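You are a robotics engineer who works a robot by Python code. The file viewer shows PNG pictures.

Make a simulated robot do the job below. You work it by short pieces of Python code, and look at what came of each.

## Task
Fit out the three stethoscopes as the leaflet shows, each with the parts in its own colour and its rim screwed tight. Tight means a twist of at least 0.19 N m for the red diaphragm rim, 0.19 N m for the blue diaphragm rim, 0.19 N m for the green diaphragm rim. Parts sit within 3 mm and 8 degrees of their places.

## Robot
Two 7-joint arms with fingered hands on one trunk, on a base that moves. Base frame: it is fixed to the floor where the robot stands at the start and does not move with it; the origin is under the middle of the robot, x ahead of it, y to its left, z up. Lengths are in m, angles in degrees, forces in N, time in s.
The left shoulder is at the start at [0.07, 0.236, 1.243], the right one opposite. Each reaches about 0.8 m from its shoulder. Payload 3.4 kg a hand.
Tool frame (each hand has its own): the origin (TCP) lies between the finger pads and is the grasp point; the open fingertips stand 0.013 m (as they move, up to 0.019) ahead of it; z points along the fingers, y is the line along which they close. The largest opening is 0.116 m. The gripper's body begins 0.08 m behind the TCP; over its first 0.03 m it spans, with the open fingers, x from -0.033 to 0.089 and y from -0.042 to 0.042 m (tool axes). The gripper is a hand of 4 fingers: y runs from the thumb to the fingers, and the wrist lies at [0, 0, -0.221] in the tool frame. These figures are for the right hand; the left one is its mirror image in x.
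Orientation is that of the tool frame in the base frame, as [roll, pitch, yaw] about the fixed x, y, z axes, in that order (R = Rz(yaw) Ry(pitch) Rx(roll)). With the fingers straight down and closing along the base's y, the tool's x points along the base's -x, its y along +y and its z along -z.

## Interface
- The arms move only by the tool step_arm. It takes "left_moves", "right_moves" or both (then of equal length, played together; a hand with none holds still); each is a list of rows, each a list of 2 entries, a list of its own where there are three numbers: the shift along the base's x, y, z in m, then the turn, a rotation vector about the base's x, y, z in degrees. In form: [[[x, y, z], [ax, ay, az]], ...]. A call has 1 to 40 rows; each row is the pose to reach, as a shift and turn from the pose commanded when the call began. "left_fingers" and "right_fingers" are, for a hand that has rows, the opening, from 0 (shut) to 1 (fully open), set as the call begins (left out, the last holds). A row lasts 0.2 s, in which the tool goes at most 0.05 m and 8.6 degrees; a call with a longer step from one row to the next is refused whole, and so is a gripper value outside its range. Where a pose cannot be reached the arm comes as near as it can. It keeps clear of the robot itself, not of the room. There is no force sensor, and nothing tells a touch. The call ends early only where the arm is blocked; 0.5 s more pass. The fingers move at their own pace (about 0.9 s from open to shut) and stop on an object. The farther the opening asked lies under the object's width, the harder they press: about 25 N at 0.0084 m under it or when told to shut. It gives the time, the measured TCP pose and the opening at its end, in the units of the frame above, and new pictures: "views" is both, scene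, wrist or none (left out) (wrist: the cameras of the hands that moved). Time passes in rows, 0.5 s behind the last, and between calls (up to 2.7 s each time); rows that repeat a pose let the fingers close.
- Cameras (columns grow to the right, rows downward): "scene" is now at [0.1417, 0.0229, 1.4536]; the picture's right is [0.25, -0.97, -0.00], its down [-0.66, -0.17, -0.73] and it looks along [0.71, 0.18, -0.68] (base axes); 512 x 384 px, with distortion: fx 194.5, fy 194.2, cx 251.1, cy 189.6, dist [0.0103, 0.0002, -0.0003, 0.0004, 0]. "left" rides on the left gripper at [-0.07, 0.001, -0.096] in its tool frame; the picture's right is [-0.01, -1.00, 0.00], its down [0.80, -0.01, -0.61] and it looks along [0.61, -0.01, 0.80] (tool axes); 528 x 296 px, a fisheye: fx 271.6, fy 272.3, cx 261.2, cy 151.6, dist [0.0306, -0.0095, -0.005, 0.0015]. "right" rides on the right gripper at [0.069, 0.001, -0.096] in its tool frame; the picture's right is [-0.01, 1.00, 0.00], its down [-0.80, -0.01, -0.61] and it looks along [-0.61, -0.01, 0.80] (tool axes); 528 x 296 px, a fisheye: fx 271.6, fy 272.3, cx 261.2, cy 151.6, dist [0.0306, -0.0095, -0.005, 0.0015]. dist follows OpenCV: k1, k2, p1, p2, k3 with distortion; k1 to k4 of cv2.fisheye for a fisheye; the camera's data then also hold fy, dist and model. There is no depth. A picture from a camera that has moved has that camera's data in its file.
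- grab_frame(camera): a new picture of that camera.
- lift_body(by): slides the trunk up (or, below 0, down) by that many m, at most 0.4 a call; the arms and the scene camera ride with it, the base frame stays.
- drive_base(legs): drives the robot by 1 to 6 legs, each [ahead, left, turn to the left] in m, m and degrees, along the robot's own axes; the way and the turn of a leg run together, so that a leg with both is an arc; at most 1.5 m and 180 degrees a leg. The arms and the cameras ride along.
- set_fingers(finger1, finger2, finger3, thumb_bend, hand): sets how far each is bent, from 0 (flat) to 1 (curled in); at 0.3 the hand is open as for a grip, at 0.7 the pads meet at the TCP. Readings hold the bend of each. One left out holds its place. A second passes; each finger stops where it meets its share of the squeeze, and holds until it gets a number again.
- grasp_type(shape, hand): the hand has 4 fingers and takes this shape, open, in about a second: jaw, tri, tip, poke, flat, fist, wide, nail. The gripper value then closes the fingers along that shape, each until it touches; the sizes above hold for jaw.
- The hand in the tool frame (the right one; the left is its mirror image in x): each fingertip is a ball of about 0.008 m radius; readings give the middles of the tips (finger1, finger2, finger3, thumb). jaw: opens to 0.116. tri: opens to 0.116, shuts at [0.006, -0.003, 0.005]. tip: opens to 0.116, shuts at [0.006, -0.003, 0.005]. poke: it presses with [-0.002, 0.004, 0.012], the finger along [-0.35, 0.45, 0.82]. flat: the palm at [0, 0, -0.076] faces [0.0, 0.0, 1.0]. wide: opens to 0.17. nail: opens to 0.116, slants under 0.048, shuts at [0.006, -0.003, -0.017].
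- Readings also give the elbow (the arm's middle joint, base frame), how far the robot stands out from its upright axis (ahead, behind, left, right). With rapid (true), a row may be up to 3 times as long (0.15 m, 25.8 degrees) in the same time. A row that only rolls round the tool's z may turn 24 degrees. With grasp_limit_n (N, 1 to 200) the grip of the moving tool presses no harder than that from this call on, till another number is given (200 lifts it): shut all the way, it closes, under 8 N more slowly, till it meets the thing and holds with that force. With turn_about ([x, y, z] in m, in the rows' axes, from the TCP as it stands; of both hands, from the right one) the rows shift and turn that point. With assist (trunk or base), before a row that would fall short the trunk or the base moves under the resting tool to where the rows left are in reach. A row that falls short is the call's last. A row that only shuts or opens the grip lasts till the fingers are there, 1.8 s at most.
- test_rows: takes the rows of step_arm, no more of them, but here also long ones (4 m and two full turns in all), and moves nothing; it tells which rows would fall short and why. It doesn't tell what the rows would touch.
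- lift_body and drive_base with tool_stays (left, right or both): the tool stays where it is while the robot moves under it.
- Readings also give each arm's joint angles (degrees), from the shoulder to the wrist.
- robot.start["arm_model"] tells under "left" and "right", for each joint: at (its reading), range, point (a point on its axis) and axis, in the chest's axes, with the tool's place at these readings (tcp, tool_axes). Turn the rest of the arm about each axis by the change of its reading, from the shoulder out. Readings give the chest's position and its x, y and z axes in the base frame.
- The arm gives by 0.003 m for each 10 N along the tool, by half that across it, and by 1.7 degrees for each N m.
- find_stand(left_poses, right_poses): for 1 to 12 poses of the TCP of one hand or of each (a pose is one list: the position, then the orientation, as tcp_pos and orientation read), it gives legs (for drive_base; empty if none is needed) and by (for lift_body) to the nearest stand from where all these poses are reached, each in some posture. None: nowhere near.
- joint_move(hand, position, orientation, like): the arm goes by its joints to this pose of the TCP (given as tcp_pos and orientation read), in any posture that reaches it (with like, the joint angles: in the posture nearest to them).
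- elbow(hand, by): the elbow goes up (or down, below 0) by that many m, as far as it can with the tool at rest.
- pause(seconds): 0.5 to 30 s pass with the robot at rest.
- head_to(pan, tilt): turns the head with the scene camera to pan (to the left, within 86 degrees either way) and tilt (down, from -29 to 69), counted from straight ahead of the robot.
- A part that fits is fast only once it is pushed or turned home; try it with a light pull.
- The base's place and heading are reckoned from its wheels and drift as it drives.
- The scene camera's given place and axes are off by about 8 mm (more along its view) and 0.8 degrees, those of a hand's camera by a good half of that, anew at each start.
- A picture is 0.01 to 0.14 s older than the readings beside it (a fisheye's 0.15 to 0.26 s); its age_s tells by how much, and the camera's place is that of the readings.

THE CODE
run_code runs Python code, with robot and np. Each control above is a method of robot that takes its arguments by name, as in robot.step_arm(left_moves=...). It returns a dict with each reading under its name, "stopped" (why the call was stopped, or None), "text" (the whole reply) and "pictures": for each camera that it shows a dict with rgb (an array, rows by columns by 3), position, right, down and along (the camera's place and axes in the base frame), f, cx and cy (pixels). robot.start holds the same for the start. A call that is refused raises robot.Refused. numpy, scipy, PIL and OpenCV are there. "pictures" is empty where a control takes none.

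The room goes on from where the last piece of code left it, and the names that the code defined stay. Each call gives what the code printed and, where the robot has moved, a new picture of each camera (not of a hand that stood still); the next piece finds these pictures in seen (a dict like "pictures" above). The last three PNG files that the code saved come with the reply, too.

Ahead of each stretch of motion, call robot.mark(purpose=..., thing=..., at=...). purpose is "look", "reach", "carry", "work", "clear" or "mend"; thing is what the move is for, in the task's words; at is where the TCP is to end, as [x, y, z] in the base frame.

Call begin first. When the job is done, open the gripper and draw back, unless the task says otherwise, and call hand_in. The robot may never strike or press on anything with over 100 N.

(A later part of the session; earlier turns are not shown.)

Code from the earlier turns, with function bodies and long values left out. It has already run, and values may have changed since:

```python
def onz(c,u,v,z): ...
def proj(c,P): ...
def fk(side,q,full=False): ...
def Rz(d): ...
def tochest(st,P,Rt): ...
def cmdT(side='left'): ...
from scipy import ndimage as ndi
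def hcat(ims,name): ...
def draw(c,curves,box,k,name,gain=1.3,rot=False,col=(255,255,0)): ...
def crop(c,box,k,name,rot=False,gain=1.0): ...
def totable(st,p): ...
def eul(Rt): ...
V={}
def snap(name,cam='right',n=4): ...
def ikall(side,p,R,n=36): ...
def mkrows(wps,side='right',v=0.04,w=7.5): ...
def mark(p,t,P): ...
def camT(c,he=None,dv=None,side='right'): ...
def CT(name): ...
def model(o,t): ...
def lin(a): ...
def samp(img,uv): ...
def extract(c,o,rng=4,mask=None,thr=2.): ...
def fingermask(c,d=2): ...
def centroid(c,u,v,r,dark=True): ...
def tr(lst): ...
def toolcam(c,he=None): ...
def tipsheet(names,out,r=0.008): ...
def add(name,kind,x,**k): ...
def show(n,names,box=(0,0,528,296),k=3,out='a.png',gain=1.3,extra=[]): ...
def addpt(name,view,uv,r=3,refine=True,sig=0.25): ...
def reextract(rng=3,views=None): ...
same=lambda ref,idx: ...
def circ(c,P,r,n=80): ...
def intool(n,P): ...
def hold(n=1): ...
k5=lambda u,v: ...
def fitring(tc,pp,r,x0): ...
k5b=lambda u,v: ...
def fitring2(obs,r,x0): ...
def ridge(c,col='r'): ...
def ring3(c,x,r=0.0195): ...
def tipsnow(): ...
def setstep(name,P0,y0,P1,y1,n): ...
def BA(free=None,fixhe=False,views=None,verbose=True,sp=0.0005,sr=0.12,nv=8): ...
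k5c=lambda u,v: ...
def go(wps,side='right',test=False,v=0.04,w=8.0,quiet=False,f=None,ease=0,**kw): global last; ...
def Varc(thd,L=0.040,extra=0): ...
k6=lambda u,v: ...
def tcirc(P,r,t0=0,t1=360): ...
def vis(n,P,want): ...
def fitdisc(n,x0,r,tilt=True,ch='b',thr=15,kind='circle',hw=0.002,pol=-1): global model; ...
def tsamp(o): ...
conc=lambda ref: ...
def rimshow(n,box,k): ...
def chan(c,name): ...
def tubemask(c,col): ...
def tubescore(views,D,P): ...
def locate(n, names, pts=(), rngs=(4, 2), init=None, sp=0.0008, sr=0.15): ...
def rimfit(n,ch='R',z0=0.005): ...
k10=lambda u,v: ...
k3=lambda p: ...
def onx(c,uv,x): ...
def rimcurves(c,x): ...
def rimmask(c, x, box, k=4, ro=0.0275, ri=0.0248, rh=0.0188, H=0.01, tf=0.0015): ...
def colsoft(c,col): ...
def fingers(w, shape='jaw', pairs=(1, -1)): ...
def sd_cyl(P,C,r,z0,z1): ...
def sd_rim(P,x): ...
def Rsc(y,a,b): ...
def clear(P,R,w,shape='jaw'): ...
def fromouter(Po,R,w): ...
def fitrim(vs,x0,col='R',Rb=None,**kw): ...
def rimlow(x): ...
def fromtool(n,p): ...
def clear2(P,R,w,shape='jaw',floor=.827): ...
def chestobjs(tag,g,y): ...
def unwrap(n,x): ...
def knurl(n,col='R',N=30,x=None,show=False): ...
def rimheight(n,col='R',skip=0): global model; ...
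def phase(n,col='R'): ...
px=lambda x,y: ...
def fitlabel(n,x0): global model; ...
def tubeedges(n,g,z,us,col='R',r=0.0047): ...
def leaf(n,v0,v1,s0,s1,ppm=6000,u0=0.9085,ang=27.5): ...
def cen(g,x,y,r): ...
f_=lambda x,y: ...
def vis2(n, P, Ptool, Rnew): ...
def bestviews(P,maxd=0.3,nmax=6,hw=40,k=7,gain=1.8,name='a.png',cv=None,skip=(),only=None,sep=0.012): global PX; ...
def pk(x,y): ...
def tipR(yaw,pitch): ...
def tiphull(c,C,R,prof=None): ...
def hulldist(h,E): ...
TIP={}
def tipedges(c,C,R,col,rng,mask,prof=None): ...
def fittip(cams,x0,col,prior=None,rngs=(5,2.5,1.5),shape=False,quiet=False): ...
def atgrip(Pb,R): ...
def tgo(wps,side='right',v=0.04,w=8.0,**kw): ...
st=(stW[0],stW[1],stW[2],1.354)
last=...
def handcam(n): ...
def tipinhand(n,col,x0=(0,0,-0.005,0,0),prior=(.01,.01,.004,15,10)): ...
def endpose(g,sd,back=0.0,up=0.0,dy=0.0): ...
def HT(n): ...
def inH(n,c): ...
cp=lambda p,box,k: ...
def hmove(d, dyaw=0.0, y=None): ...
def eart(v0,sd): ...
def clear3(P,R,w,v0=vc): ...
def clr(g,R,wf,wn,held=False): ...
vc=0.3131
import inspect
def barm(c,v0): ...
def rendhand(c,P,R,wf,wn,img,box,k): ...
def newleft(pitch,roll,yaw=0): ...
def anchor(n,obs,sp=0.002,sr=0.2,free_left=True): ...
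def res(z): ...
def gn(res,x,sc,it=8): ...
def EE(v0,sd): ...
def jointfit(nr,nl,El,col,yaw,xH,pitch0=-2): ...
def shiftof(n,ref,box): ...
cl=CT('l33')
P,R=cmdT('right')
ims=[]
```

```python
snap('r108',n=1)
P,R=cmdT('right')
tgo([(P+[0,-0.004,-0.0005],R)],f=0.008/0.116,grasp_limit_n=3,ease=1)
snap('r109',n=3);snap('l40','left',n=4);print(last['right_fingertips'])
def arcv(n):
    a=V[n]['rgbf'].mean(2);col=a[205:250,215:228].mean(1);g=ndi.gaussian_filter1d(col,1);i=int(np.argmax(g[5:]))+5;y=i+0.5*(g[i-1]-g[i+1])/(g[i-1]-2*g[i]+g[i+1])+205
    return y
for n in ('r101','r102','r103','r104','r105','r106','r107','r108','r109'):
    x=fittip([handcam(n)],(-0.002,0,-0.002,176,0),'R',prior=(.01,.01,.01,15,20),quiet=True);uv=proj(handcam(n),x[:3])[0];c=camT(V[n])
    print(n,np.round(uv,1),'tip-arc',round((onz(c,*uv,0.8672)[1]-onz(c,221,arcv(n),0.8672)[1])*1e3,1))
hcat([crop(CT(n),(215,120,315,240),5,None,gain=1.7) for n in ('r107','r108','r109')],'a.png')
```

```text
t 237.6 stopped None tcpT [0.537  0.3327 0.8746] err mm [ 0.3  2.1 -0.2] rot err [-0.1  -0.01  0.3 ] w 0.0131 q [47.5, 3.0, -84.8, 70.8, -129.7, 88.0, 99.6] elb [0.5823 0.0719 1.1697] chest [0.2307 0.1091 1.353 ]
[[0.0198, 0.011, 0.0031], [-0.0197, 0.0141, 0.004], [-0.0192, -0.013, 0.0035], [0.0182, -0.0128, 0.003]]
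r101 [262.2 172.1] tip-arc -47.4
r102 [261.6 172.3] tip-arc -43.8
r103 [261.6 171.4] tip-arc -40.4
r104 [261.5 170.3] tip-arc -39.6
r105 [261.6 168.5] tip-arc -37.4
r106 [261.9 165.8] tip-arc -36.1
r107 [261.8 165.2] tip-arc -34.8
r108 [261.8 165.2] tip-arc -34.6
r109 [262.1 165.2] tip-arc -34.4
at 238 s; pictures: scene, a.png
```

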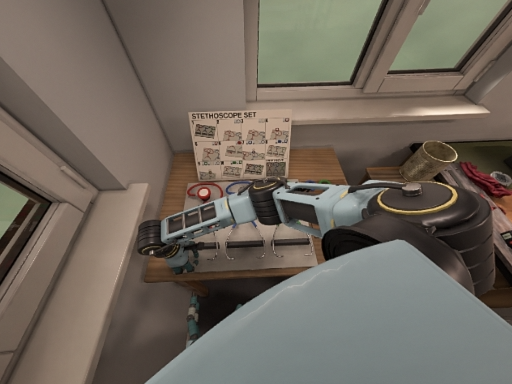

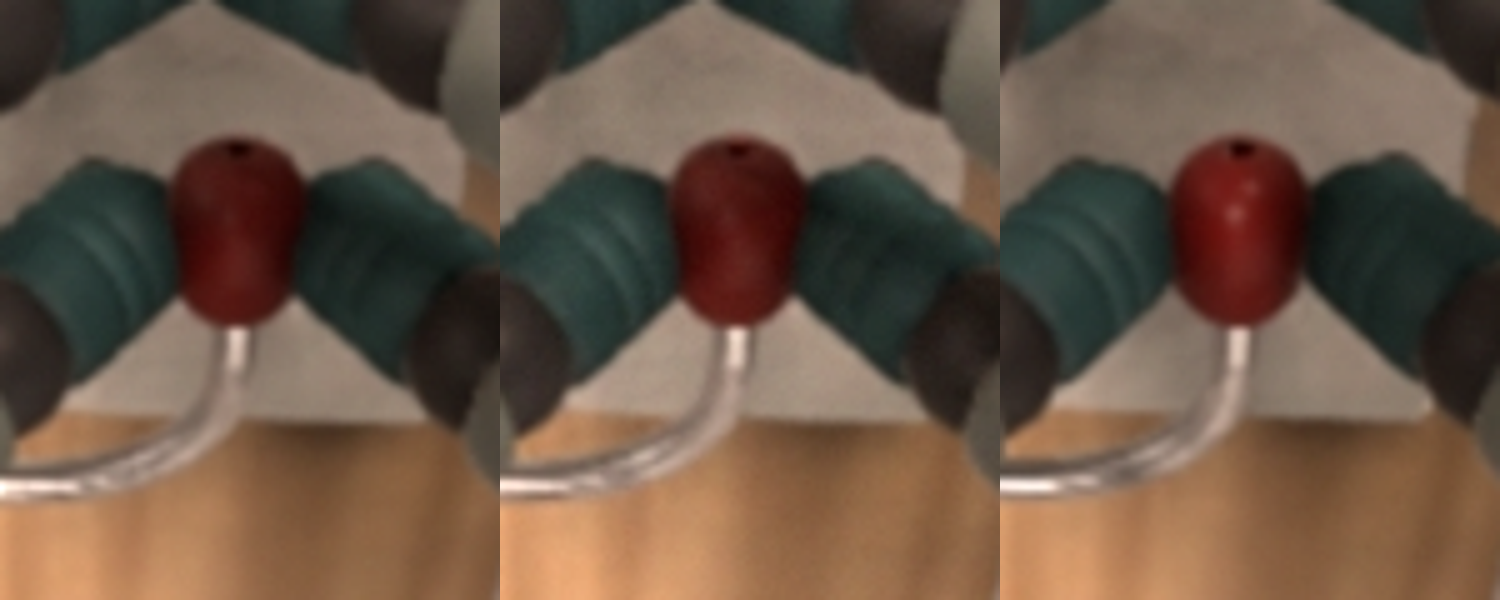

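```python
P,R=cmdT('right')
tgo([(P,R),(P+[0,-0.0075,-0.0003],R)],f=0.0165/0.116,grasp_limit_n=20,ease=1)
snap('r110',n=3);snap('l41','left',n=4);print(last['right_fingertips'])
def depth(n):
    x=fittip([handcam(n)],(XH[0],0,XH[2],176,0),'R',prior=(.01,.01,.01,15,20),quiet=True);uv=proj(handcam(n),x[:3])[0];c=camT(V[n])
    print(n,np.round(uv,1),np.round(x[:3]*1e3,1),np.round(x[3:5]),'depth',round((onz(c,*uv,0.8672)[1]-onz(c,221,arcv(n),0.8672)[1])*1e3+41.4,1))
XH=(-0.009,0,-0.003);depth('r110')
hcat([crop(CT(n),(215,120,315,240),5,None,gain=1.7) for n in ('r109','r110')],'a.png');crop(CT('l41'),(70,25,220,85),9,'b.png',gain=1.9)
```

```text
t 238.6 stopped None tcpT [0.536  0.3224 0.8736] err mm [-0.8 -0.8 -0.9] rot err [0.  0.  0.3] w 0.0159 q [47.2, 4.8, -85.1, 73.5, -129.9, 88.2, 100.4] elb [0.5853 0.0677 1.1683] chest [0.2308 0.1091 1.353 ]
[[0.0191, 0.0157, 0.0048], [-0.0192, 0.0161, 0.0039], [-0.0197, -0.0171, 0.0046], [0.0191, -0.0159, 0.0046]]
r110 [261.  176.6] [-7.2  0.4 -3.7] [178.  -5.] depth 6.3
at 239 s; pictures: scene, right, a.png, b.png
```

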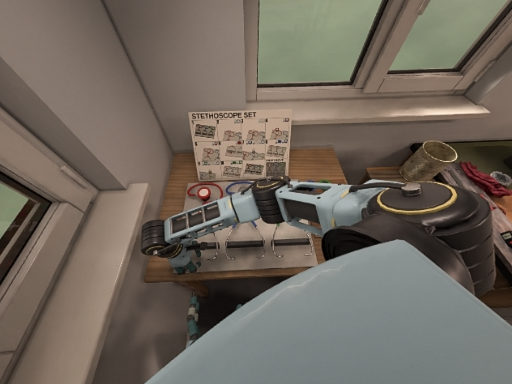

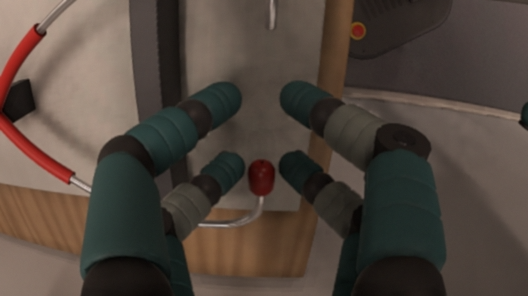

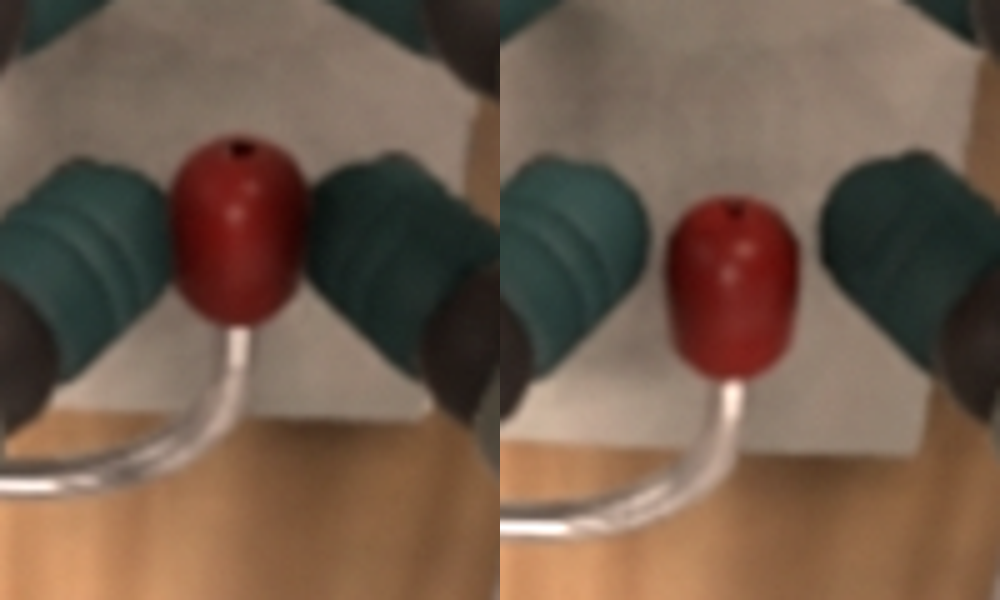

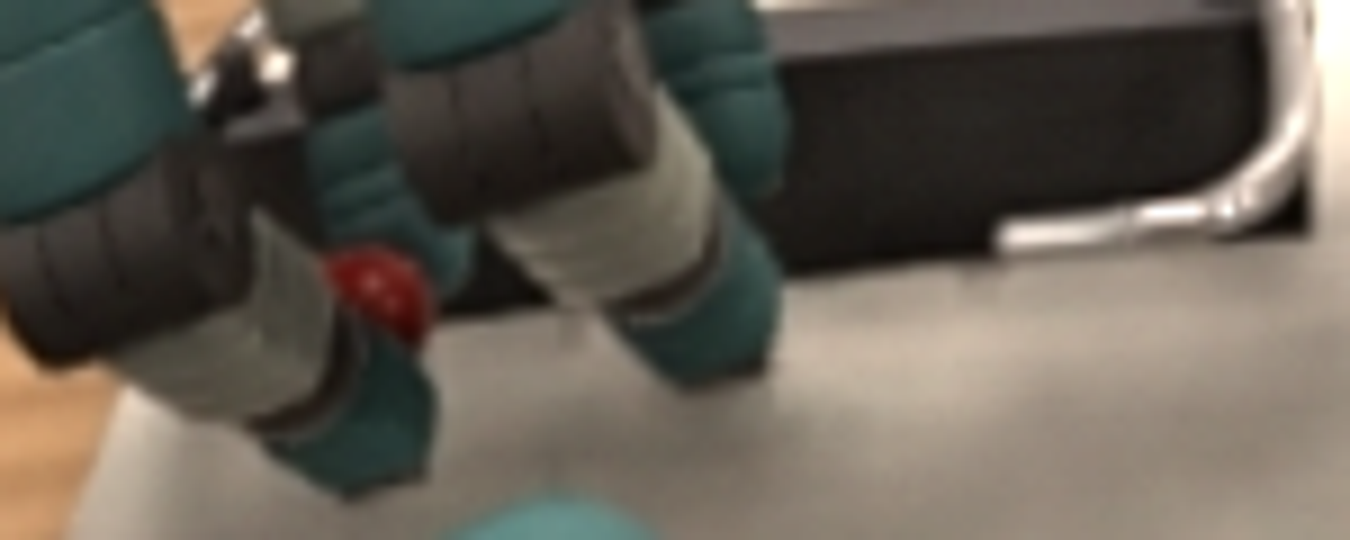

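```python
P,R=cmdT('right')
tgo([(P+[0,-0.0025,0.0003],R)])
tgo([(P+[0,-0.0025,0.0003],R),(P+[0,0.001,0.0008],R),(P+[0,0.0045,0.0012],R)],f=0.003/0.116,grasp_limit_n=20,ease=1)
snap('r111',n=3);snap('l42','left',n=4);print(last['right_fingertips'])
XH=(-0.008,0,-0.003);depth('r111')
hcat([crop(CT(n),(215,120,315,240),5,None,gain=1.7) for n in ('r110','r111')],'a.png');hcat([crop(CT(n),(70,25,220,85),5,None,gain=1.9) for n in ('l41','l42')],'b.png')
print(shiftof('l41','l33',(178,35,222,62)),shiftof('l42','l33',(178,35,222,62)))
```

```text
t 239.1 stopped None tcpT [0.5363 0.3208 0.8753] err mm [-0.4  0.2  0.5] rot err [-0.1  -0.01  0.2 ] w 0.0159 q [47.1, 5.3, -85.1, 74.4, -129.9, 88.4, 100.7] elb [0.5852 0.0625 1.1701] chest [0.2307 0.1093 1.353 ]
t 241.7 stopped None tcpT [0.5357 0.329  0.8755] err mm [-1.   1.4 -0.2] rot err [-0.3  -0.02  0.2 ] w 0.0037 q [47.4, 3.9, -84.9, 72.4, -129.7, 88.3, 100.1] elb [0.5832 0.0739 1.1701] chest [0.2315 0.1112 1.3541]
[[0.0192, 0.0094, 0.0048], [-0.0187, 0.0143, 0.0058], [-0.0186, -0.014, 0.0058], [0.0196, -0.0094, 0.0043]]
r111 [260.6 176.1] [-7.7  0.6 -4.8] [172.  -4.] depth 10.5
[-0.4334  0.0283] [-0.48   -0.0497]
at 242 s; pictures: scene, right, a.png, b.png
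```

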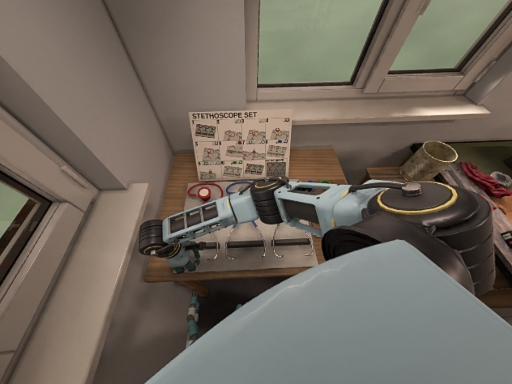

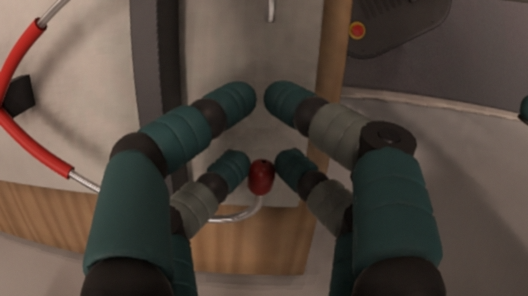

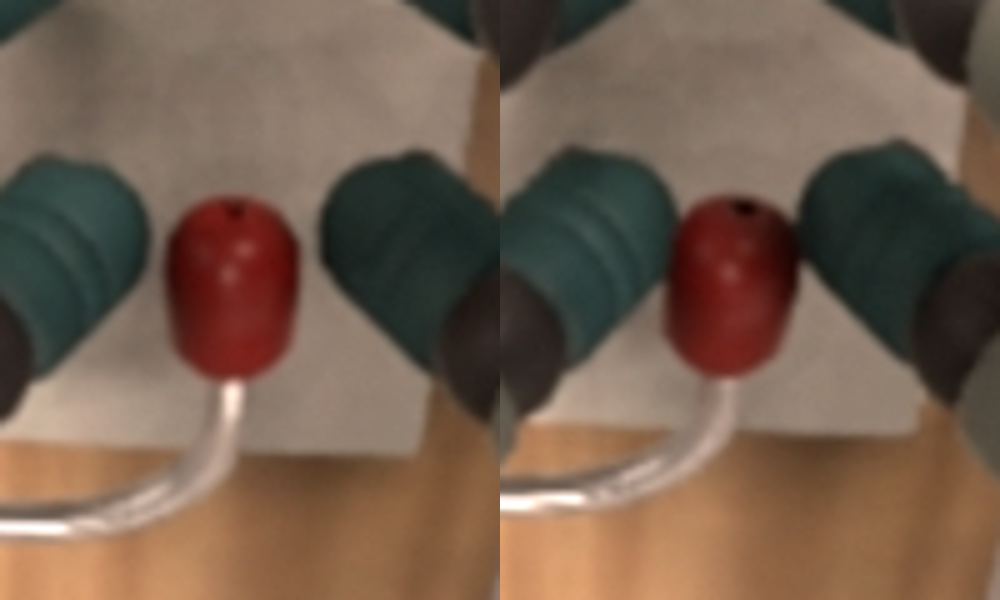

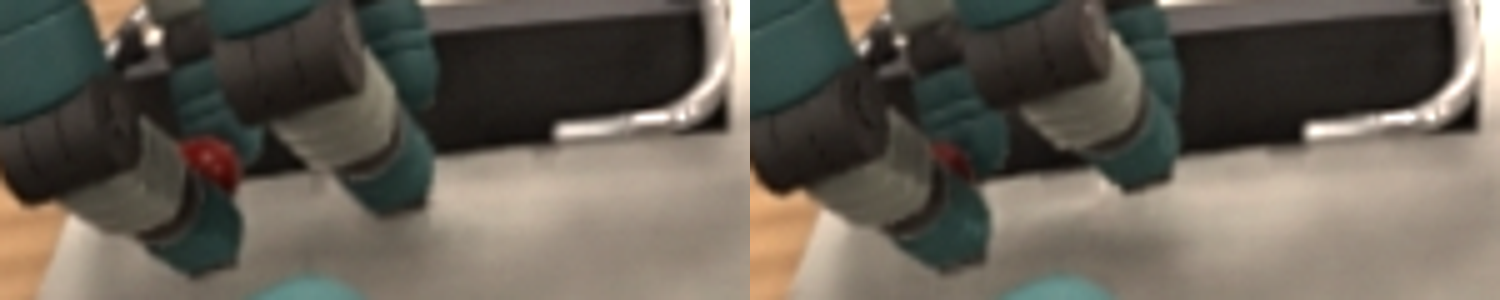

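```python
P,R=cmdT('right')
tgo([(P+[0,0.0035,0],R)],ease=1)
snap('r112',n=3);snap('l43','left',n=4);print(last['right_fingertips'])
XH=(-0.006,0,-0.003);depth('r112')
hcat([crop(CT(n),(215,120,315,240),5,None,gain=1.7) for n in ('r111','r112')],'a.png');hcat([crop(CT(n),(70,25,220,85),5,None,gain=1.9) for n in ('l42','l43')],'b.png')
print(shiftof('l43','l33',(178,35,222,62)))
```

```text
t 242.7 stopped None tcpT [0.5373 0.3297 0.8762] err mm [ 0.5 -1.5  0.5] rot err [-0.3  -0.02  0.1 ] w 0.0039 q [47.6, 3.1, -84.9, 71.2, -129.6, 88.2, 99.9] elb [0.5819 0.0727 1.1678] chest [0.2312 0.1096 1.3535]
[[0.0192, 0.0094, 0.0048], [-0.0189, 0.0128, 0.0066], [-0.0181, -0.0131, 0.0062], [0.0196, -0.0094, 0.0043]]
r112 [261.  172.9] [-5.3  0.4 -4.3] [174.  -5.] depth 10.1
[-1.3668  0.3037]
at 243 s; pictures: scene, a.png, b.png
```

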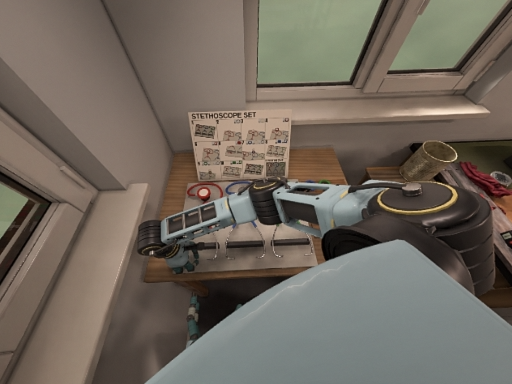

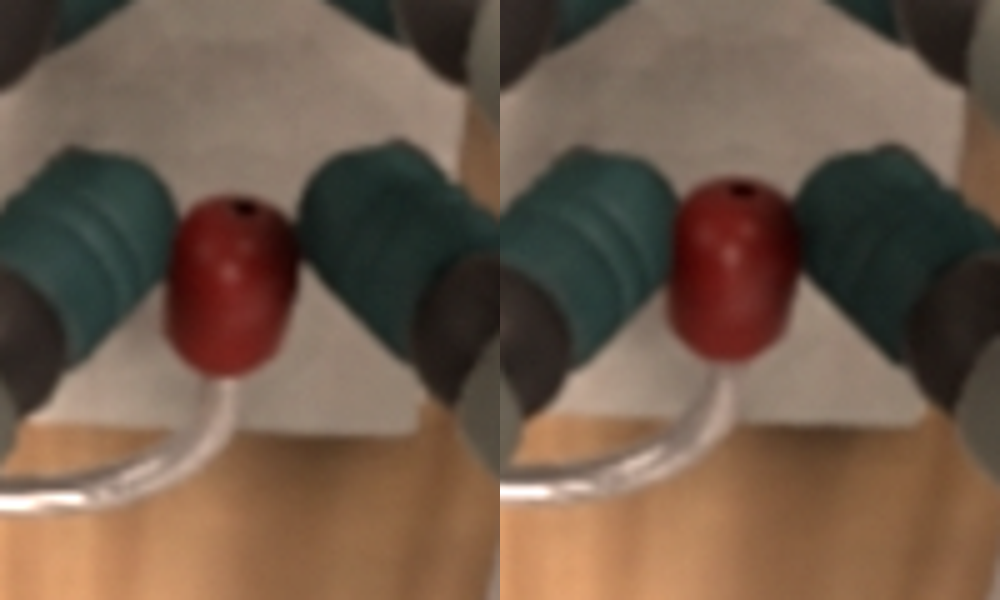

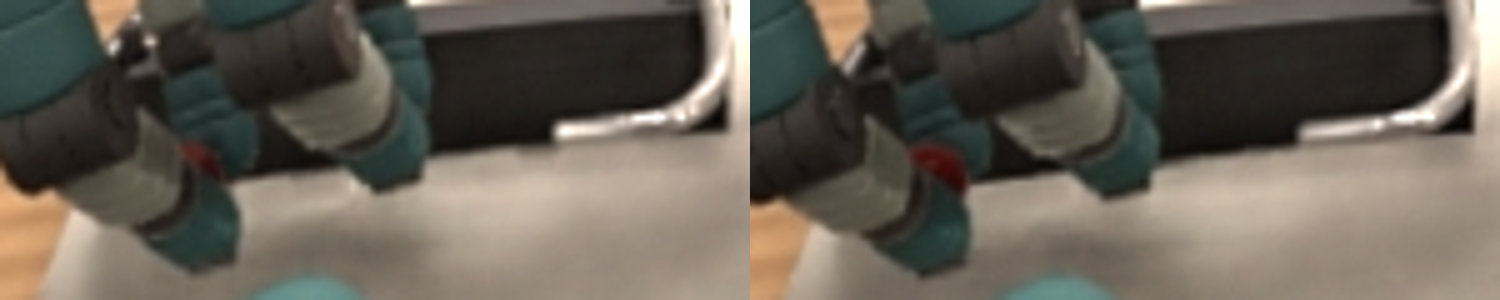

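```python
P,R=cmdT('right')
tgo([(P+[0,-0.003,0],R),(P+[0,-0.008,0],R)],f=0.008/0.116,grasp_limit_n=6,ease=1)
snap('r113',n=3);print(last['right_fingertips'])
XH=(-0.008,0,-0.003);depth('r113')
hcat([crop(CT(n),(215,120,315,240),5,None,gain=1.7) for n in ('r112','r113')],'a.png')
```

```text
t 243.9 stopped None tcpT [0.5371 0.3224 0.8756] err mm [ 0.4 -0.8 -0.1] rot err [-0.2  -0.01  0.2 ] w 0.0092 q [47.3, 4.8, -85.0, 73.6, -129.8, 88.4, 100.5] elb [0.5866 0.0632 1.1727] chest [0.2313 0.1104 1.3531]
[[0.0189, 0.0126, 0.0043], [-0.0193, 0.0105, 0.0036], [-0.0192, -0.0109, 0.0038], [0.0193, -0.0117, 0.0048]]
r113 [261.2 182.5] [-12.3   0.4  -5.6] [175.  -7.] depth 9.8
at 244 s; pictures: scene, right, a.png
```

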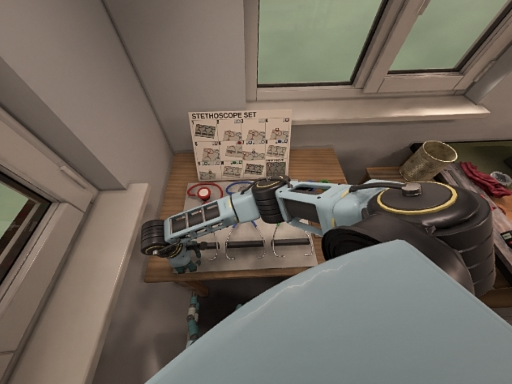

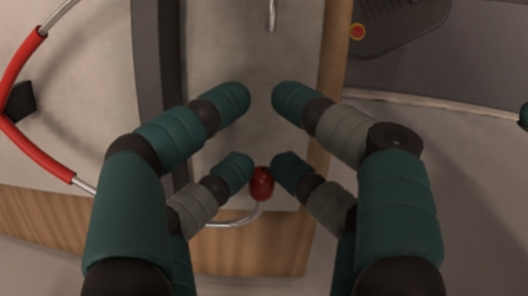

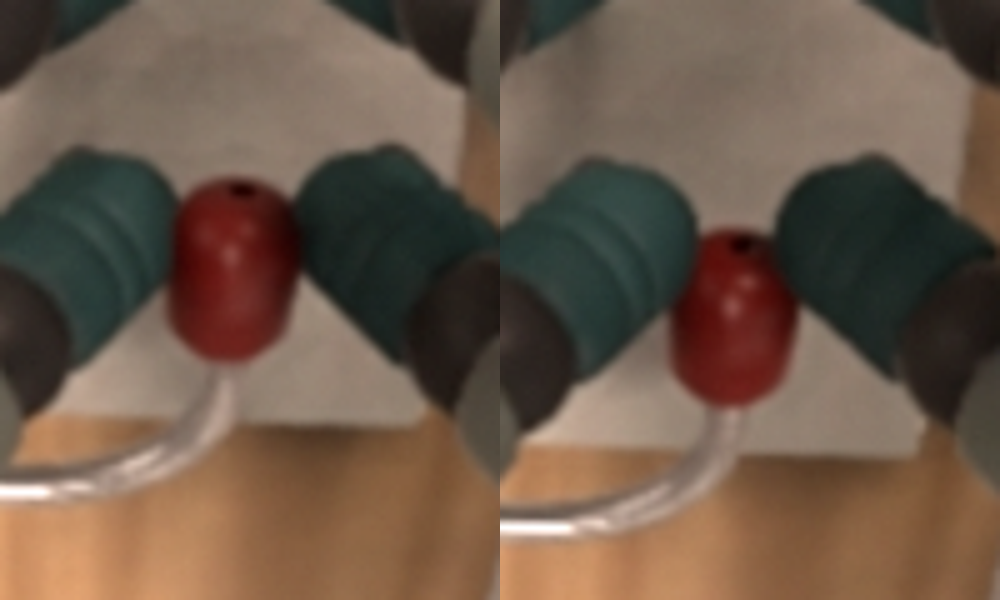

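```python
for tl in (22,26,28,30):
    Rr=Rsc(-90,0,tl);print(tl,[np.round(np.array(clr(np.array([0.535,vc-0.036+d,0.8672]),Rr,0.013,0.0))*1e3,1).tolist()[:3] for d in (0.018,0.010,0.002,-0.002)], np.round(np.array(clr(np.array([0.592,vc-0.018,0.872]),Rr,0.0165,0.0165))*1e3,1))
TL=28
P,R=cmdT('right');tp=TIP['R2'];Rp=Rsc(tp[3],0,TL);Ph=atgrip((tp[0],tp[1],0.858),Rp)
path=[(P+[0,-0.004,0.003],R),(P+[0.004,-0.008,0.03],R),(np.array([0.59,0.26,0.93]),Rsc(-76,0,11)),(np.array([0.68,0.10,0.935]),Rsc(-50,0,17)),(np.array([0.70,-0.08,0.925]),Rsc(-18,0,24)),(Ph+[0.002,0.015,0.025],Rsc(-3,0,28)),(Ph,Rp)]
rows,_=mkrows(path,'right',0.045,8.0);t=robot.test_rows(right_moves=rows);print(len(rows),t['text'])
```

```text
22 [[4.7, 22.7, 65.4], [1.8, 22.7, 72.9], [1.1, 22.7, 80.2], [3.4, 22.7, 83.9]] [   7.9    3.9   67.2 1000. ]
26 [[7.3, 22.4, 50.0], [4.0, 22.4, 57.2], [3.2, 22.4, 64.5], [3.7, 22.4, 68.0]] [  10.6    3.9   52.1 1000. ]
28 [[8.3, 22.1, 42.2], [5.2, 22.1, 49.3], [4.0, 22.1, 56.3], [3.7, 22.1, 59.8]] [  11.7    3.9   44.5 1000. ]
30 [[9.2, 21.9, 34.3], [6.4, 21.9, 41.3], [4.0, 21.9, 48.1], [3.7, 21.9, 51.6]] [  12.9    3.9   36.7 1000. ]
18 right hand would fall short: row 15, 16, 17, 18 (row 15: joint 5 at its end (1 is at the shoulder); short by 0.011 m and 2.0 degrees; another posture of the arm reaches the last pose; with assist the robot looks for a place from which the rows are in reach)
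right fingertips at the last pose, as now bent (base frame): [[0.73, -0.024, 0.876], [0.697, -0.033, 0.859], [0.691, -0.011, 0.859], [0.723, -0.001, 0.876]]
at 244 s; pictures: scene
```

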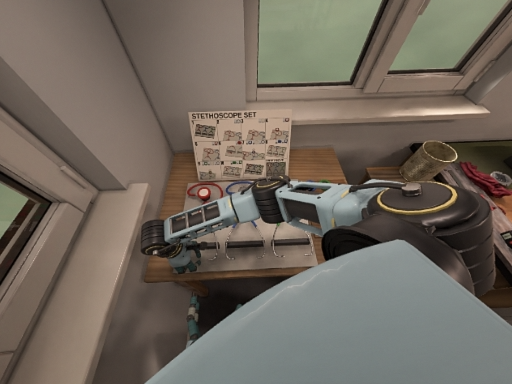

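```python
def tst(path,v=0.045,w=8.0):
    rows,_=mkrows(path,'right',v,w);t=robot.test_rows(right_moves=rows);return len(rows),t['text'].split('\n')[0][:170]
print(robot.test_rows(right_moves=[[[0,0,0],[0,0,0]]]).keys())
print([ (j['at'],j['range']) for j in robot.start['arm_model']['right']['joints']] if 'joints' in robot.start['arm_model']['right'] else robot.start['arm_model']['right'])
for tl in (22,26):
  for um,zm in ((0.68,0.935),(0.72,0.935),(0.64,0.935),(0.72,0.98),(0.60,0.95)):
    for ys in ((-76,-50,-18),(-60,-20,0),(-86,-75,-45)):
        Rp=Rsc(tp[3],0,tl);Ph=atgrip((tp[0],tp[1],0.858),Rp)
        path=[(P+[0,-0.004,0.003],R),(P+[0.004,-0.008,0.03],R),(np.array([0.59,0.26,0.93]),Rsc(ys[0],0,11)),(np.array([um,0.10,zm]),Rsc(ys[1],0,17)),(np.array([um+.01,-0.08,zm-.01]),Rsc(ys[2],0,tl-2)),(Ph+[0.002,0.015,0.025],Rsc(ys[2]/6,0,tl)),(Ph,Rp)]
        print(tl,um,zm,ys,tst(path))
```

```text
dict_keys(['stopped', 'text', 'every row is in reach', 'right fingertips at the last pose, as now bent (base frame)', 'pictures'])
{'at': [-24.46, 139.89, 41.32, 122.53, -48.78, 71.73, 144.46], 'range': [[-66.0, 170.0], [-23.0, 147.0], [-147.0, 147.0], [2.0, 144.0], [-164.0, 164.0], [-115.0, 115.0], [-172.0, 172.0]], 'point': [[0.0667, -0.1692, 0.0003], [0.0667, -0.2361, 0.0003], [0.0925, -0.289, 0.0574], [0.1774, -0.3979, 0.1931], [0.2523, -0.3307, 0.1812], [0.3669, -0.1713, 0.1175], [0.3672, -0.1712, 0.0625]], 'axis': [[0.0, -1.0, 0.0], [-0.9113, 0.0, 0.4117], [0.3149, -0.6443, 0.697], [-0.4025, 0.5744, 0.7128], [0.5554, 0.7722, -0.3087], [-0.8126, 0.5829, -0.004], [0.0062, 0.0019, -1.0]], 'slides': [False, False, False, False, False, False, False], 'tcp': [0.3683, -0.1709, -0.1039], 'tool_axes': [[-1.0, 0.002, -0.0062], [0.0019, 1.0, 0.0019], [0.0062, 0.0019, -1.0]]}
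22 0.68 0.935 (-76, -50, -18) (18, 'right hand would fall short: row 18 (row 18: joint 3, 5 at its end (1 is at the shoulder); short by 0.009 m and 1.0 degrees; another posture of the arm reaches the last p')
22 0.68 0.935 (-60, -20, 0) (21, 'right hand would fall short: row 21 (row 21: joint 3, 5 at its end (1 is at the shoulder); short by 0.009 m and 0.0 degrees; another posture of the arm reaches the last p')
22 0.68 0.935 (-86, -75, -45) (21, 'right hand would fall short: row 21 (row 21: joint 3, 5 at its end (1 is at the shoulder); short by 0.009 m and 2.0 degrees; another posture of the arm reaches the last p')
22 0.72 0.935 (-76, -50, -18) (18, 'right hand would fall short: row 18 (row 18: joint 3, 5 at its end (1 is at the shoulder); short by 0.009 m and 1.0 degrees; another posture of the arm reaches the last p')
22 0.72 0.935 (-60, -20, 0) (21, 'right hand would fall short: row 21 (row 21: joint 3, 5 at its end (1 is at the shoulder); short by 0.009 m and 0.0 degrees; another posture of the arm reaches the last p')
22 0.72 0.935 (-86, -75, -45) (21, 'right hand would fall short: row 21 (row 21: joint 3, 5 at its end (1 is at the shoulder); short by 0.009 m and 2.0 degrees; another posture of the arm reaches the last p')
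22 0.64 0.935 (-76, -50, -18) (17, 'right hand would fall short: row 17 (row 17: joint 3, 5 at its end (1 is at the shoulder); short by 0.008 m and 1.0 degrees; another posture of the arm reaches the last p')
22 0.64 0.935 (-60, -20, 0) (21, 'right hand would fall short: row 21 (row 21: joint 3, 5 at its end (1 is at the shoulder); short by 0.009 m and 0.0 degrees; another posture of the arm reaches the last p')
22 0.64 0.935 (-86, -75, -45) (20, 'right hand would fall short: row 20 (row 20: joint 3, 5 at its end (1 is at the shoulder); short by 0.009 m and 2.0 degrees; another posture of the arm reaches the last p')
22 0.72 0.98 (-76, -50, -18) (18, 'right hand would fall short: row 18 (row 18: joint 3, 5 at its end (1 is at the shoulder); short by 0.008 m and 1.0 degrees; another posture of the arm reaches the last p')
22 0.72 0.98 (-60, -20, 0) (21, 'right hand would fall short: row 21 (row 21: joint 3, 5 at its end (1 is at the shoulder); short by 0.009 m and 0.0 degrees; another posture of the arm reaches the last p')
22 0.72 0.98 (-86, -75, -45) (21, 'right hand would fall short: row 21 (row 21: joint 3, 5 at its end (1 is at the shoulder); short by 0.009 m and 2.0 degrees; another posture of the arm reaches the last p')
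22 0.6 0.95 (-76, -50, -18) (17, 'right hand would fall short: row 13, 14, 17 (row 13: joint 4, 5 at its end (1 is at the shoulder); short by 0.012 m and 2.0 degrees; another posture of the arm reaches th')
22 0.6 0.95 (-60, -20, 0) (21, 'right hand would fall short: row 16, 17, 18, 21 (row 16: joint 4, 5 at its end (1 is at the shoulder); short by 0.024 m and 3.0 degrees; another posture of the arm reache')
22 0.6 0.95 (-86, -75, -45) (20, 'right hand would fall short: row 20 (row 20: joint 3, 5 at its end (1 is at the shoulder); short by 0.009 m and 2.0 degrees; another posture of the arm reaches the last p')
26 0.68 0.935 (-76, -50, -18) (18, 'right hand would fall short: row 16, 17, 18 (row 16: joint 3, 5 at its end (1 is at the shoulder); short by 0.035 m and 5.0 degrees; another posture of the arm reaches th')
26 0.68 0.935 (-60, -20, 0) (21, 'right hand would fall short: row 18, 19, 20, 21 (row 18: joint 3, 5 at its end (1 is at the shoulder); short by 0.012 m and 1.0 degrees; another posture of the arm reache')
26 0.68 0.935 (-86, -75, -45) (21, 'right hand would fall short: row 17, 18, 19, 20, 21 (row 17: joint 5 at its end (1 is at the shoulder); short by 0.007 m and 2.0 degrees; another posture of the arm reach')
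26 0.72 0.935 (-76, -50, -18) (18, 'right hand would fall short: row 17, 18 (row 17: joint 3, 5 at its end (1 is at the shoulder); short by 0.039 m and 5.0 degrees; another posture of the arm reaches the la')
26 0.72 0.935 (-60, -20, 0) (21, 'right hand would fall short: row 20, 21 (row 20: joint 3, 5 at its end (1 is at the shoulder); short by 0.029 m and 1.0 degrees; another posture of the arm reaches the la')
26 0.72 0.935 (-86, -75, -45) (21, 'right hand would fall short: row 18, 19, 20, 21 (row 18: joint 5 at its end (1 is at the shoulder); short by 0.02 m and 7.0 degrees; another posture of the arm reaches th')
26 0.64 0.935 (-76, -50, -18) (17, 'right hand would fall short: row 13, 14, 15, 16, 17 (row 13: joint 5 at its end (1 is at the shoulder); short by 0.01 m and 2.0 degrees; another posture of the arm reache')
26 0.64 0.935 (-60, -20, 0) (21, 'right hand would fall short: row 16, 17, 18, 19, 20, 21 (row 16: joint 3, 5 at its end (1 is at the shoulder); short by 0.012 m and 2.0 degrees; another posture of the ar')
26 0.64 0.935 (-86, -75, -45) (20, 'right hand would fall short: row 16, 17, 18, 19, 20 (row 16: joint 5 at its end (1 is at the shoulder); short by 0.019 m and 7.0 degrees; another posture of the arm reach')
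26 0.72 0.98 (-76, -50, -18) (18, 'right hand would fall short: row 17, 18 (row 17: joint 3, 5 at its end (1 is at the shoulder); short by 0.023 m and 3.0 degrees; another posture of the arm reaches the la')
26 0.72 0.98 (-60, -20, 0) (21, 'right hand would fall short: row 20, 21 (row 20: joint 3, 5 at its end (1 is at the shoulder); short by 0.019 m and 1.0 degrees; another posture of the arm reaches the la')
26 0.72 0.98 (-86, -75, -45) (21, 'right hand would fall short: row 19, 20, 21 (row 19: joint 3, 5 at its end (1 is at the shoulder); short by 0.027 m and 8.0 degrees; another posture of the arm reaches th')
26 0.6 0.95 (-76, -50, -18) (17, 'right hand would fall short: row 13, 14, 15, 16, 17 (row 13: joint 4, 5 at its end (1 is at the shoulder); short by 0.034 m and 6.0 degrees; another posture of the arm re')
26 0.6 0.95 (-60, -20, 0) (21, 'right hand would fall short: row 16, 17, 18, 19, 20, 21 (row 16: joint 3, 4, 5 at its end (1 is at the shoulder); short by 0.035 m and 4.0 degrees; another posture of the')
26 0.6 0.95 (-86, -75, -45) (20, 'right hand would fall short: row 15, 16, 17, 18, 19, 20 (row 15: joint 5 at its end (1 is at the shoulder); short by 0.016 m and 4.0 degrees; another posture of the arm r')
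at 244 s; pictures: scene
```

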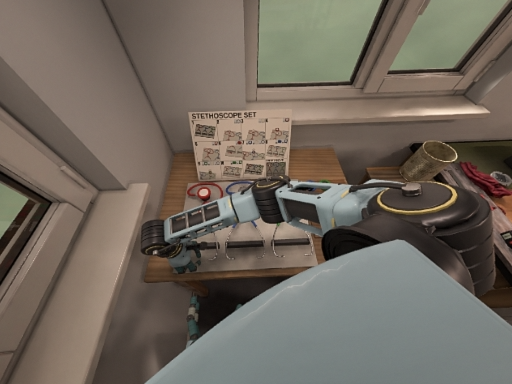

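```python
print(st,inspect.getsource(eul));ST=(0.231,0.11,33.3-14.5,1.354)
q=last['right_joint angles'];P,R=cmdT('right')
for h in (33.3,33.3-14.5):
    p,R_=tochest((0.231,0.11,h,1.354),P,R);print(h,p,fk('right',q)[0])
```

```text
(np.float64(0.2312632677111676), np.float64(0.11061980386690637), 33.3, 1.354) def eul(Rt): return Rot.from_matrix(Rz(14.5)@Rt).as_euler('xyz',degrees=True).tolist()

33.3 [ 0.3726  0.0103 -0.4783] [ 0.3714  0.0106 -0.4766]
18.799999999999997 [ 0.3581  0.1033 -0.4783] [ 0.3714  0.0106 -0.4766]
at 244 s; pictures: none, as the robot has not moved
```

```python
def man(P,R,step=10):
    p,R_=tochest(st,P,R);o=[s for s in ikall('right',p,R_,np.arange(-180,180,step)) if s[2].min()>0]
    for q,E,mg,ph in o: print('  ph',round(ph),np.round(q),'margin',round(mg.min()),'elbow',np.round(Rz(33.3)@E+[st[0],st[1],st[3]],2))
print('now',last['right_joint angles']);man(P,R)
for tl in (22,28):
    Rp=Rsc(0,0,tl);print('R2',tl);man(atgrip((tp[0],tp[1],0.84),Rp),Rp)
Rp=Rsc(-45,0,17);print('mid');man(np.array([0.68,0.05,0.935]),Rp)
```

```text
h -170 [ -56.  102.  -27.  110.  -20.  -30. -119.] margin 10 elbow [ 0.61 -0.25  1.36]
  ph -170 [-56. 102. -27. 110. 160.  30.  61.] margin 4 elbow [ 0.61 -0.25  1.36]
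  ph -160 [ 167.   85.  116.  110.  -12.  -28. -134.] margin 3 elbow [ 0.58 -0.27  1.35]
  ph -160 [ -13.   95.  -64.  110.  -12.  -28. -134.] margin 34 elbow [ 0.58 -0.27  1.35]
  ph -150 [  67.   98. -140.  110.   -4.  -27. -151.] margin 7 elbow [ 0.55 -0.29  1.34]
  ph -100 [-65.  43.  22. 110.  29. -37. 135.] margin 1 elbow [ 0.39 -0.3   1.25]
  ph -100 [ -65.   43.   22.  110. -151.   37.  -45.] margin 1 elbow [ 0.39 -0.3   1.25]
  ph -90 [-60.  35.  24. 110.  31. -41. 124.] margin 6 elbow [ 0.36 -0.29  1.22]
  ph -90 [ -60.   35.   24.  110. -149.   41.  -56.] margin 6 elbow [ 0.36 -0.29  1.22]
  ph -80 [-56.  27.  27. 110.  32. -45. 115.] margin 10 elbow [ 0.34 -0.26  1.2 ]
  ph -80 [ -56.   27.   27.  110. -148.   45.  -65.] margin 10 elbow [ 0.34 -0.26  1.2 ]
  ph -70 [-52.  20.  31. 110.  32. -50. 106.] margin 14 elbow [ 0.32 -0.24  1.18]
  ph -70 [ -52.   20.   31.  110. -148.   50.  -74.] margin 14 elbow [ 0.32 -0.24  1.18]
  ph -60 [-47.  13.  35. 110.  31. -54.  97.] margin 19 elbow [ 0.31 -0.21  1.16]
  ph -60 [ -47.   13.   35.  110. -149.   54.  -83.] margin 15 elbow [ 0.31 -0.21  1.16]
  ph -50 [-42.   6.  39. 110.  29. -58.  89.] margin 24 elbow [ 0.31 -0.18  1.14]
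  ph -50 [ -42.    6.   39.  110. -151.   58.  -91.] margin 13 elbow [ 0.31 -0.18  1.14]
  ph -40 [-36.  -1.  44. 110.  27. -61.  81.] margin 22 elbow [ 0.31 -0.14  1.12]
  ph -40 [ -36.   -1.   44.  110. -153.   61.  -99.] margin 11 elbow [ 0.31 -0.14  1.12]
  ph -30 [-30.  -7.  49. 110.  24. -65.  73.] margin 16 elbow [ 0.31 -0.11  1.11]
  ph -30 [ -30.   -7.   49.  110. -156.   65. -107.] margin 8 elbow [ 0.31 -0.11  1.11]
  ph -20 [-23. -12.  56. 110.  21. -68.  65.] margin 11 elbow [ 0.32 -0.07  1.1 ]
  ph -20 [ -23.  -12.   56.  110. -159.   68. -115.] margin 5 elbow [ 0.32 -0.07  1.1 ]
  ph -10 [-15. -16.  63. 110.  18. -70.  57.] margin 7 elbow [ 0.34 -0.04  1.09]
  ph -10 [ -15.  -16.   63.  110. -162.   70. -123.] margin 2 elbow [ 0.34 -0.04  1.09]
  ph 0 [ -7. -20.  71. 110.  14. -72.  49.] margin 3 elbow [ 0.36 -0.01  1.09]
  ph 10 [  2. -22.  79. 110.  10. -74.  41.] margin 1 elbow [0.39 0.02 1.09]
  ph 20 [ 11. -23.  88. 110.   6. -75.  33.] margin 0 elbow [0.42 0.05 1.1 ]
  ph 30 [ 20. -23.  96. 110.   2. -76.  25.] margin 0 elbow [0.45 0.07 1.11]
  ph 40 [ 29. -21. 105. 110.  -2. -76.  17.] margin 2 elbow [0.48 0.08 1.12]
  ph 50 [ 38. -18. 113. 110.  -7. -75.   9.] margin 5 elbow [0.51 0.09 1.14]
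  ph 60 [ 46. -14. 120. 110. -11. -74.   1.] margin 9 elbow [0.55 0.09 1.16]
  ph 70 [ 53. -10. 127. 110. -15. -72.  -7.] margin 13 elbow [0.58 0.08 1.18]
  ph 80 [ 60.  -4. 133. 110. -18. -70. -15.] margin 14 elbow [0.61 0.07 1.2 ]
  ph 80 [ 60.  -4. 133. 110. 162.  70. 165.] margin 2 elbow [0.61 0.07 1.2 ]
  ph 90 [ 66.   2. 138. 110. -22. -67. -23.] margin 9 elbow [0.63 0.06 1.22]
  ph 90 [ 66.   2. 138. 110. 158.  67. 157.] margin 6 elbow [0.63 0.06 1.22]
  ph 100 [ 71.   9. 143. 110. -25. -64. -30.] margin 4 elbow [0.65 0.04 1.25]
  ph 100 [ 71.   9. 143. 110. 155.  64. 150.] margin 4 elbow [0.65 0.04 1.25]
R2 28
  ph -170 [ -55.   97.  -29.  111.  -26.  -38. -118.] margin 11 elbow [ 0.59 -0.26  1.35]
  ph -170 [-55.  97. -29. 111. 154.  38.  62.] margin 10 elbow [ 0.59 -0.26  1.35]
  ph -160 [  40.   94. -119.  111.  -23.  -35. -130.] margin 28 elbow [ 0.56 -0.28  1.34]
  ph -160 [  40.   94. -119.  111.  157.   35.   50.] margin 7 elbow [ 0.56 -0.28  1.34]
  ph -100 [-65.  38.  21. 111.  18. -32. 140.] margin 1 elbow [ 0.36 -0.3   1.24]
  ph -100 [ -65.   38.   21.  111. -162.   32.  -40.] margin 1 elbow [ 0.36 -0.3   1.24]
  ph -90 [-61.  30.  24. 111.  23. -35. 127.] margin 5 elbow [ 0.34 -0.28  1.22]
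  ph -90 [ -61.   30.   24.  111. -157.   35.  -53.] margin 5 elbow [ 0.34 -0.28  1.22]
  ph -80 [-57.  22.  27. 111.  26. -38. 115.] margin 9 elbow [ 0.32 -0.25  1.2 ]
  ph -80 [ -57.   22.   27.  111. -154.   38.  -65.] margin 9 elbow [ 0.32 -0.25  1.2 ]
  ph -70 [-53.  15.  31. 111.  28. -42. 104.] margin 13 elbow [ 0.3  -0.23  1.18]
  ph -70 [ -53.   15.   31.  111. -152.   42.  -76.] margin 12 elbow [ 0.3  -0.23  1.18]
  ph -60 [-48.   8.  35. 111.  29. -46.  94.] margin 18 elbow [ 0.29 -0.2   1.16]
  ph -60 [ -48.    8.   35.  111. -151.   46.  -86.] margin 13 elbow [ 0.29 -0.2   1.16]
  ph -50 [-43.   1.  40. 111.  29. -50.  85.] margin 23 elbow [ 0.29 -0.16  1.14]
  ph -50 [ -43.    1.   40.  111. -151.   50.  -95.] margin 13 elbow [ 0.29 -0.16  1.14]
  ph -40 [-37.  -6.  45. 111.  29. -54.  76.] margin 17 elbow [ 0.29 -0.13  1.12]
  ph -40 [ -37.   -6.   45.  111. -151.   54. -104.] margin 13 elbow [ 0.29 -0.13  1.12]
  ph -30 [-31. -11.  51. 111.  27. -57.  68.] margin 12 elbow [ 0.3  -0.09  1.11]
  ph -30 [ -31.  -11.   51.  111. -153.   57. -112.] margin 11 elbow [ 0.3  -0.09  1.11]
  ph -20 [-23. -16.  58. 111.  25. -61.  59.] margin 7 elbow [ 0.31 -0.06  1.1 ]
  ph -20 [ -23.  -16.   58.  111. -155.   61. -121.] margin 7 elbow [ 0.31 -0.06  1.1 ]
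  ph -10 [-15. -20.  66. 111.  23. -64.  51.] margin 3 elbow [ 0.33 -0.02  1.09]
  ph -10 [ -15.  -20.   66.  111. -157.   64. -129.] margin 3 elbow [ 0.33 -0.02  1.09]
  ph 40 [ 31. -22. 110. 111.   6. -74.  11.] margin 1 elbow [0.48 0.08 1.12]
  ph 50 [ 39. -19. 118. 111.   2. -75.   3.] margin 4 elbow [0.51 0.09 1.14]
  ph 60 [ 47. -14. 125. 111.  -2. -74.  -5.] margin 9 elbow [0.55 0.09 1.16]
  ph 70 [ 53.  -9. 132. 111.  -6. -74. -13.] margin 14 elbow [0.58 0.08 1.18]
  ph 80 [ 60.  -3. 137. 111. -10. -73. -22.] margin 10 elbow [0.61 0.07 1.2 ]
  ph 90 [ 65.   4. 142. 111. -14. -71. -30.] margin 5 elbow [0.63 0.05 1.22]
  ph 100 [ 70.  11. 147. 111. -17. -69. -38.] margin 0 elbow [0.66 0.03 1.24]
  ph 100 [ 70.  11. 147. 111. 163.  69. 142.] margin 0 elbow [0.66 0.03 1.24]
mid
  ph -120 [  99.   51. -144.  121.   58.  -64. -111.] margin 3 elbow [ 0.68 -0.12  1.36]
  ph -120 [  99.   51. -144.  121. -122.   64.   69.] margin 3 elbow [ 0.68 -0.12  1.36]
  ph -110 [  88.   58. -131.  121.   55.  -70. -116.] margin 16 elbow [ 0.67 -0.14  1.33]
  ph -110 [  88.   58. -131.  121. -125.   70.   64.] margin 16 elbow [ 0.67 -0.14  1.33]
  ph -100 [  72.   63. -113.  121.   51.  -77. -121.] margin 23 elbow [ 0.66 -0.17  1.3 ]
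  ph -100 [  72.   63. -113.  121. -129.   77.   59.] margin 23 elbow [ 0.66 -0.17  1.3 ]
  ph -90 [  52.   65.  -91.  121.   46.  -83. -126.] margin 23 elbow [ 0.64 -0.18  1.27]
  ph -90 [  52.   65.  -91.  121. -134.   83.   54.] margin 23 elbow [ 0.64 -0.18  1.27]
  ph -80 [  32.   63.  -68.  121.   41.  -89. -132.] margin 23 elbow [ 0.62 -0.2   1.23]
  ph -80 [  32.   63.  -68.  121. -139.   89.   48.] margin 23 elbow [ 0.62 -0.2   1.23]
  ph -70 [  16.   58.  -50.  121.   35.  -94. -139.] margin 21 elbow [ 0.59 -0.2   1.2 ]
  ph -70 [  16.   58.  -50.  121. -145.   94.   41.] margin 19 elbow [ 0.59 -0.2   1.2 ]
  ph -60 [   5.   52.  -37.  121.   29.  -98. -146.] margin 17 elbow [ 0.56 -0.2   1.17]
  ph -60 [   5.   52.  -37.  121. -151.   98.   34.] margin 13 elbow [ 0.56 -0.2   1.17]
  ph -50 [  -2.   44.  -27.  121.   22. -102. -154.] margin 13 elbow [ 0.53 -0.19  1.15]
  ph -50 [  -2.   44.  -27.  121. -158.  102.   26.] margin 6 elbow [ 0.53 -0.19  1.15]
  ph -40 [  -7.   36.  -20.  121.   14. -105. -162.] margin 10 elbow [ 0.5  -0.18  1.12]
  ph -30 [ -10.   27.  -14.  121.    7. -106. -170.] margin 2 elbow [ 0.47 -0.16  1.11]
  ph 0 [ -14.    0.   -1.  121.  -17. -104.  164.] margin 8 elbow [ 0.39 -0.07  1.08]
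  ph 0 [-14.   0.  -1. 121. 163. 104. -16.] margin 1 elbow [ 0.39 -0.07  1.08]
  ph 10 [ -13.   -9.    4.  121.  -24. -101.  156.] margin 14 elbow [ 0.37 -0.03  1.08]
  ph 10 [-13.  -9.   4. 121. 156. 101. -24.] margin 8 elbow [ 0.37 -0.03  1.08]
  ph 20 [-12. -18.   8. 121. -31. -97. 149.] margin 5 elbow [0.35 0.   1.09]
  ph 20 [-12. -18.   8. 121. 149.  97. -31.] margin 5 elbow [0.35 0.   1.09]
at 244 s; pictures: none, as the robot has not moved
```

```python
def qfor(P,R,like):
    p,R_=tochest(st,P,R);o=[s for s in ikall('right',p,R_,np.arange(-180,180,3)) if s[2].min()>3]
    return min(o,key=lambda s:np.linalg.norm(s[0]-like))[0]
def jsim(q0,q1,n=11):
    for t in np.linspace(0,1,n):
        p,R_,J=fk('right',np.array(q0)*(1-t)+np.array(q1)*t,True);f=lambda x:Rz(33.3)@x+[st[0],st[1],st[3]]
        print(round(t,1),np.round(f(p),3),'toolz',np.round((Rz(33.3)@R_)[:,2],2),'elbow',np.round(f(J[3]),2))
P,R=cmdT('right');q0=qfor(np.array([0.56,0.30,0.93]),Rsc(-84,0,9),last['right_joint angles']);print(q0)
Rp=Rsc(0,0,26);q1=qfor(atgrip((tp[0],tp[1],0.885),Rp),Rp,[-44,7,45,115,-148,60,-90]);print(q1);jsim(q0,q1)
```

```text
[  51.502    13.5045  -82.6377   87.2241 -125.4744   94.7208   99.9366]
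[ -45.7745    2.9091   42.3011  119.8458 -148.9958   58.8302  -90.8819]
0.0 [0.56 0.3  0.93] toolz [ 0.02 -0.16 -0.99] elbow [0.62 0.04 1.19]
0.1 [0.519 0.336 0.944] toolz [-0.16  0.03 -0.99] elbow [0.59 0.03 1.16]
0.2 [0.505 0.363 0.962] toolz [-0.29  0.22 -0.93] elbow [0.57 0.01 1.13]
0.3 [0.517 0.376 0.976] toolz [-0.34  0.4  -0.85] elbow [ 0.54 -0.01  1.11]
0.4 [0.55  0.369 0.978] toolz [-0.31  0.55 -0.78] elbow [ 0.5  -0.03  1.09]
0.5 [0.595 0.337 0.964] toolz [-0.21  0.65 -0.73] elbow [ 0.47 -0.05  1.08]
0.6 [0.641 0.276 0.938] toolz [-0.06  0.67 -0.74] elbow [ 0.43 -0.08  1.08]
0.7 [0.678 0.187 0.906] toolz [ 0.1   0.62 -0.78] elbow [ 0.39 -0.1   1.09]
0.8 [0.698 0.073 0.881] toolz [ 0.25  0.48 -0.84] elbow [ 0.35 -0.13  1.1 ]
0.9 [ 0.698 -0.058  0.874] toolz [ 0.37  0.27 -0.89] elbow [ 0.32 -0.15  1.12]
1.0 [ 0.681 -0.195  0.898] toolz [ 0.44 -0.   -0.9 ] elbow [ 0.28 -0.18  1.15]
at 244 s; pictures: none, as the robot has not moved
```

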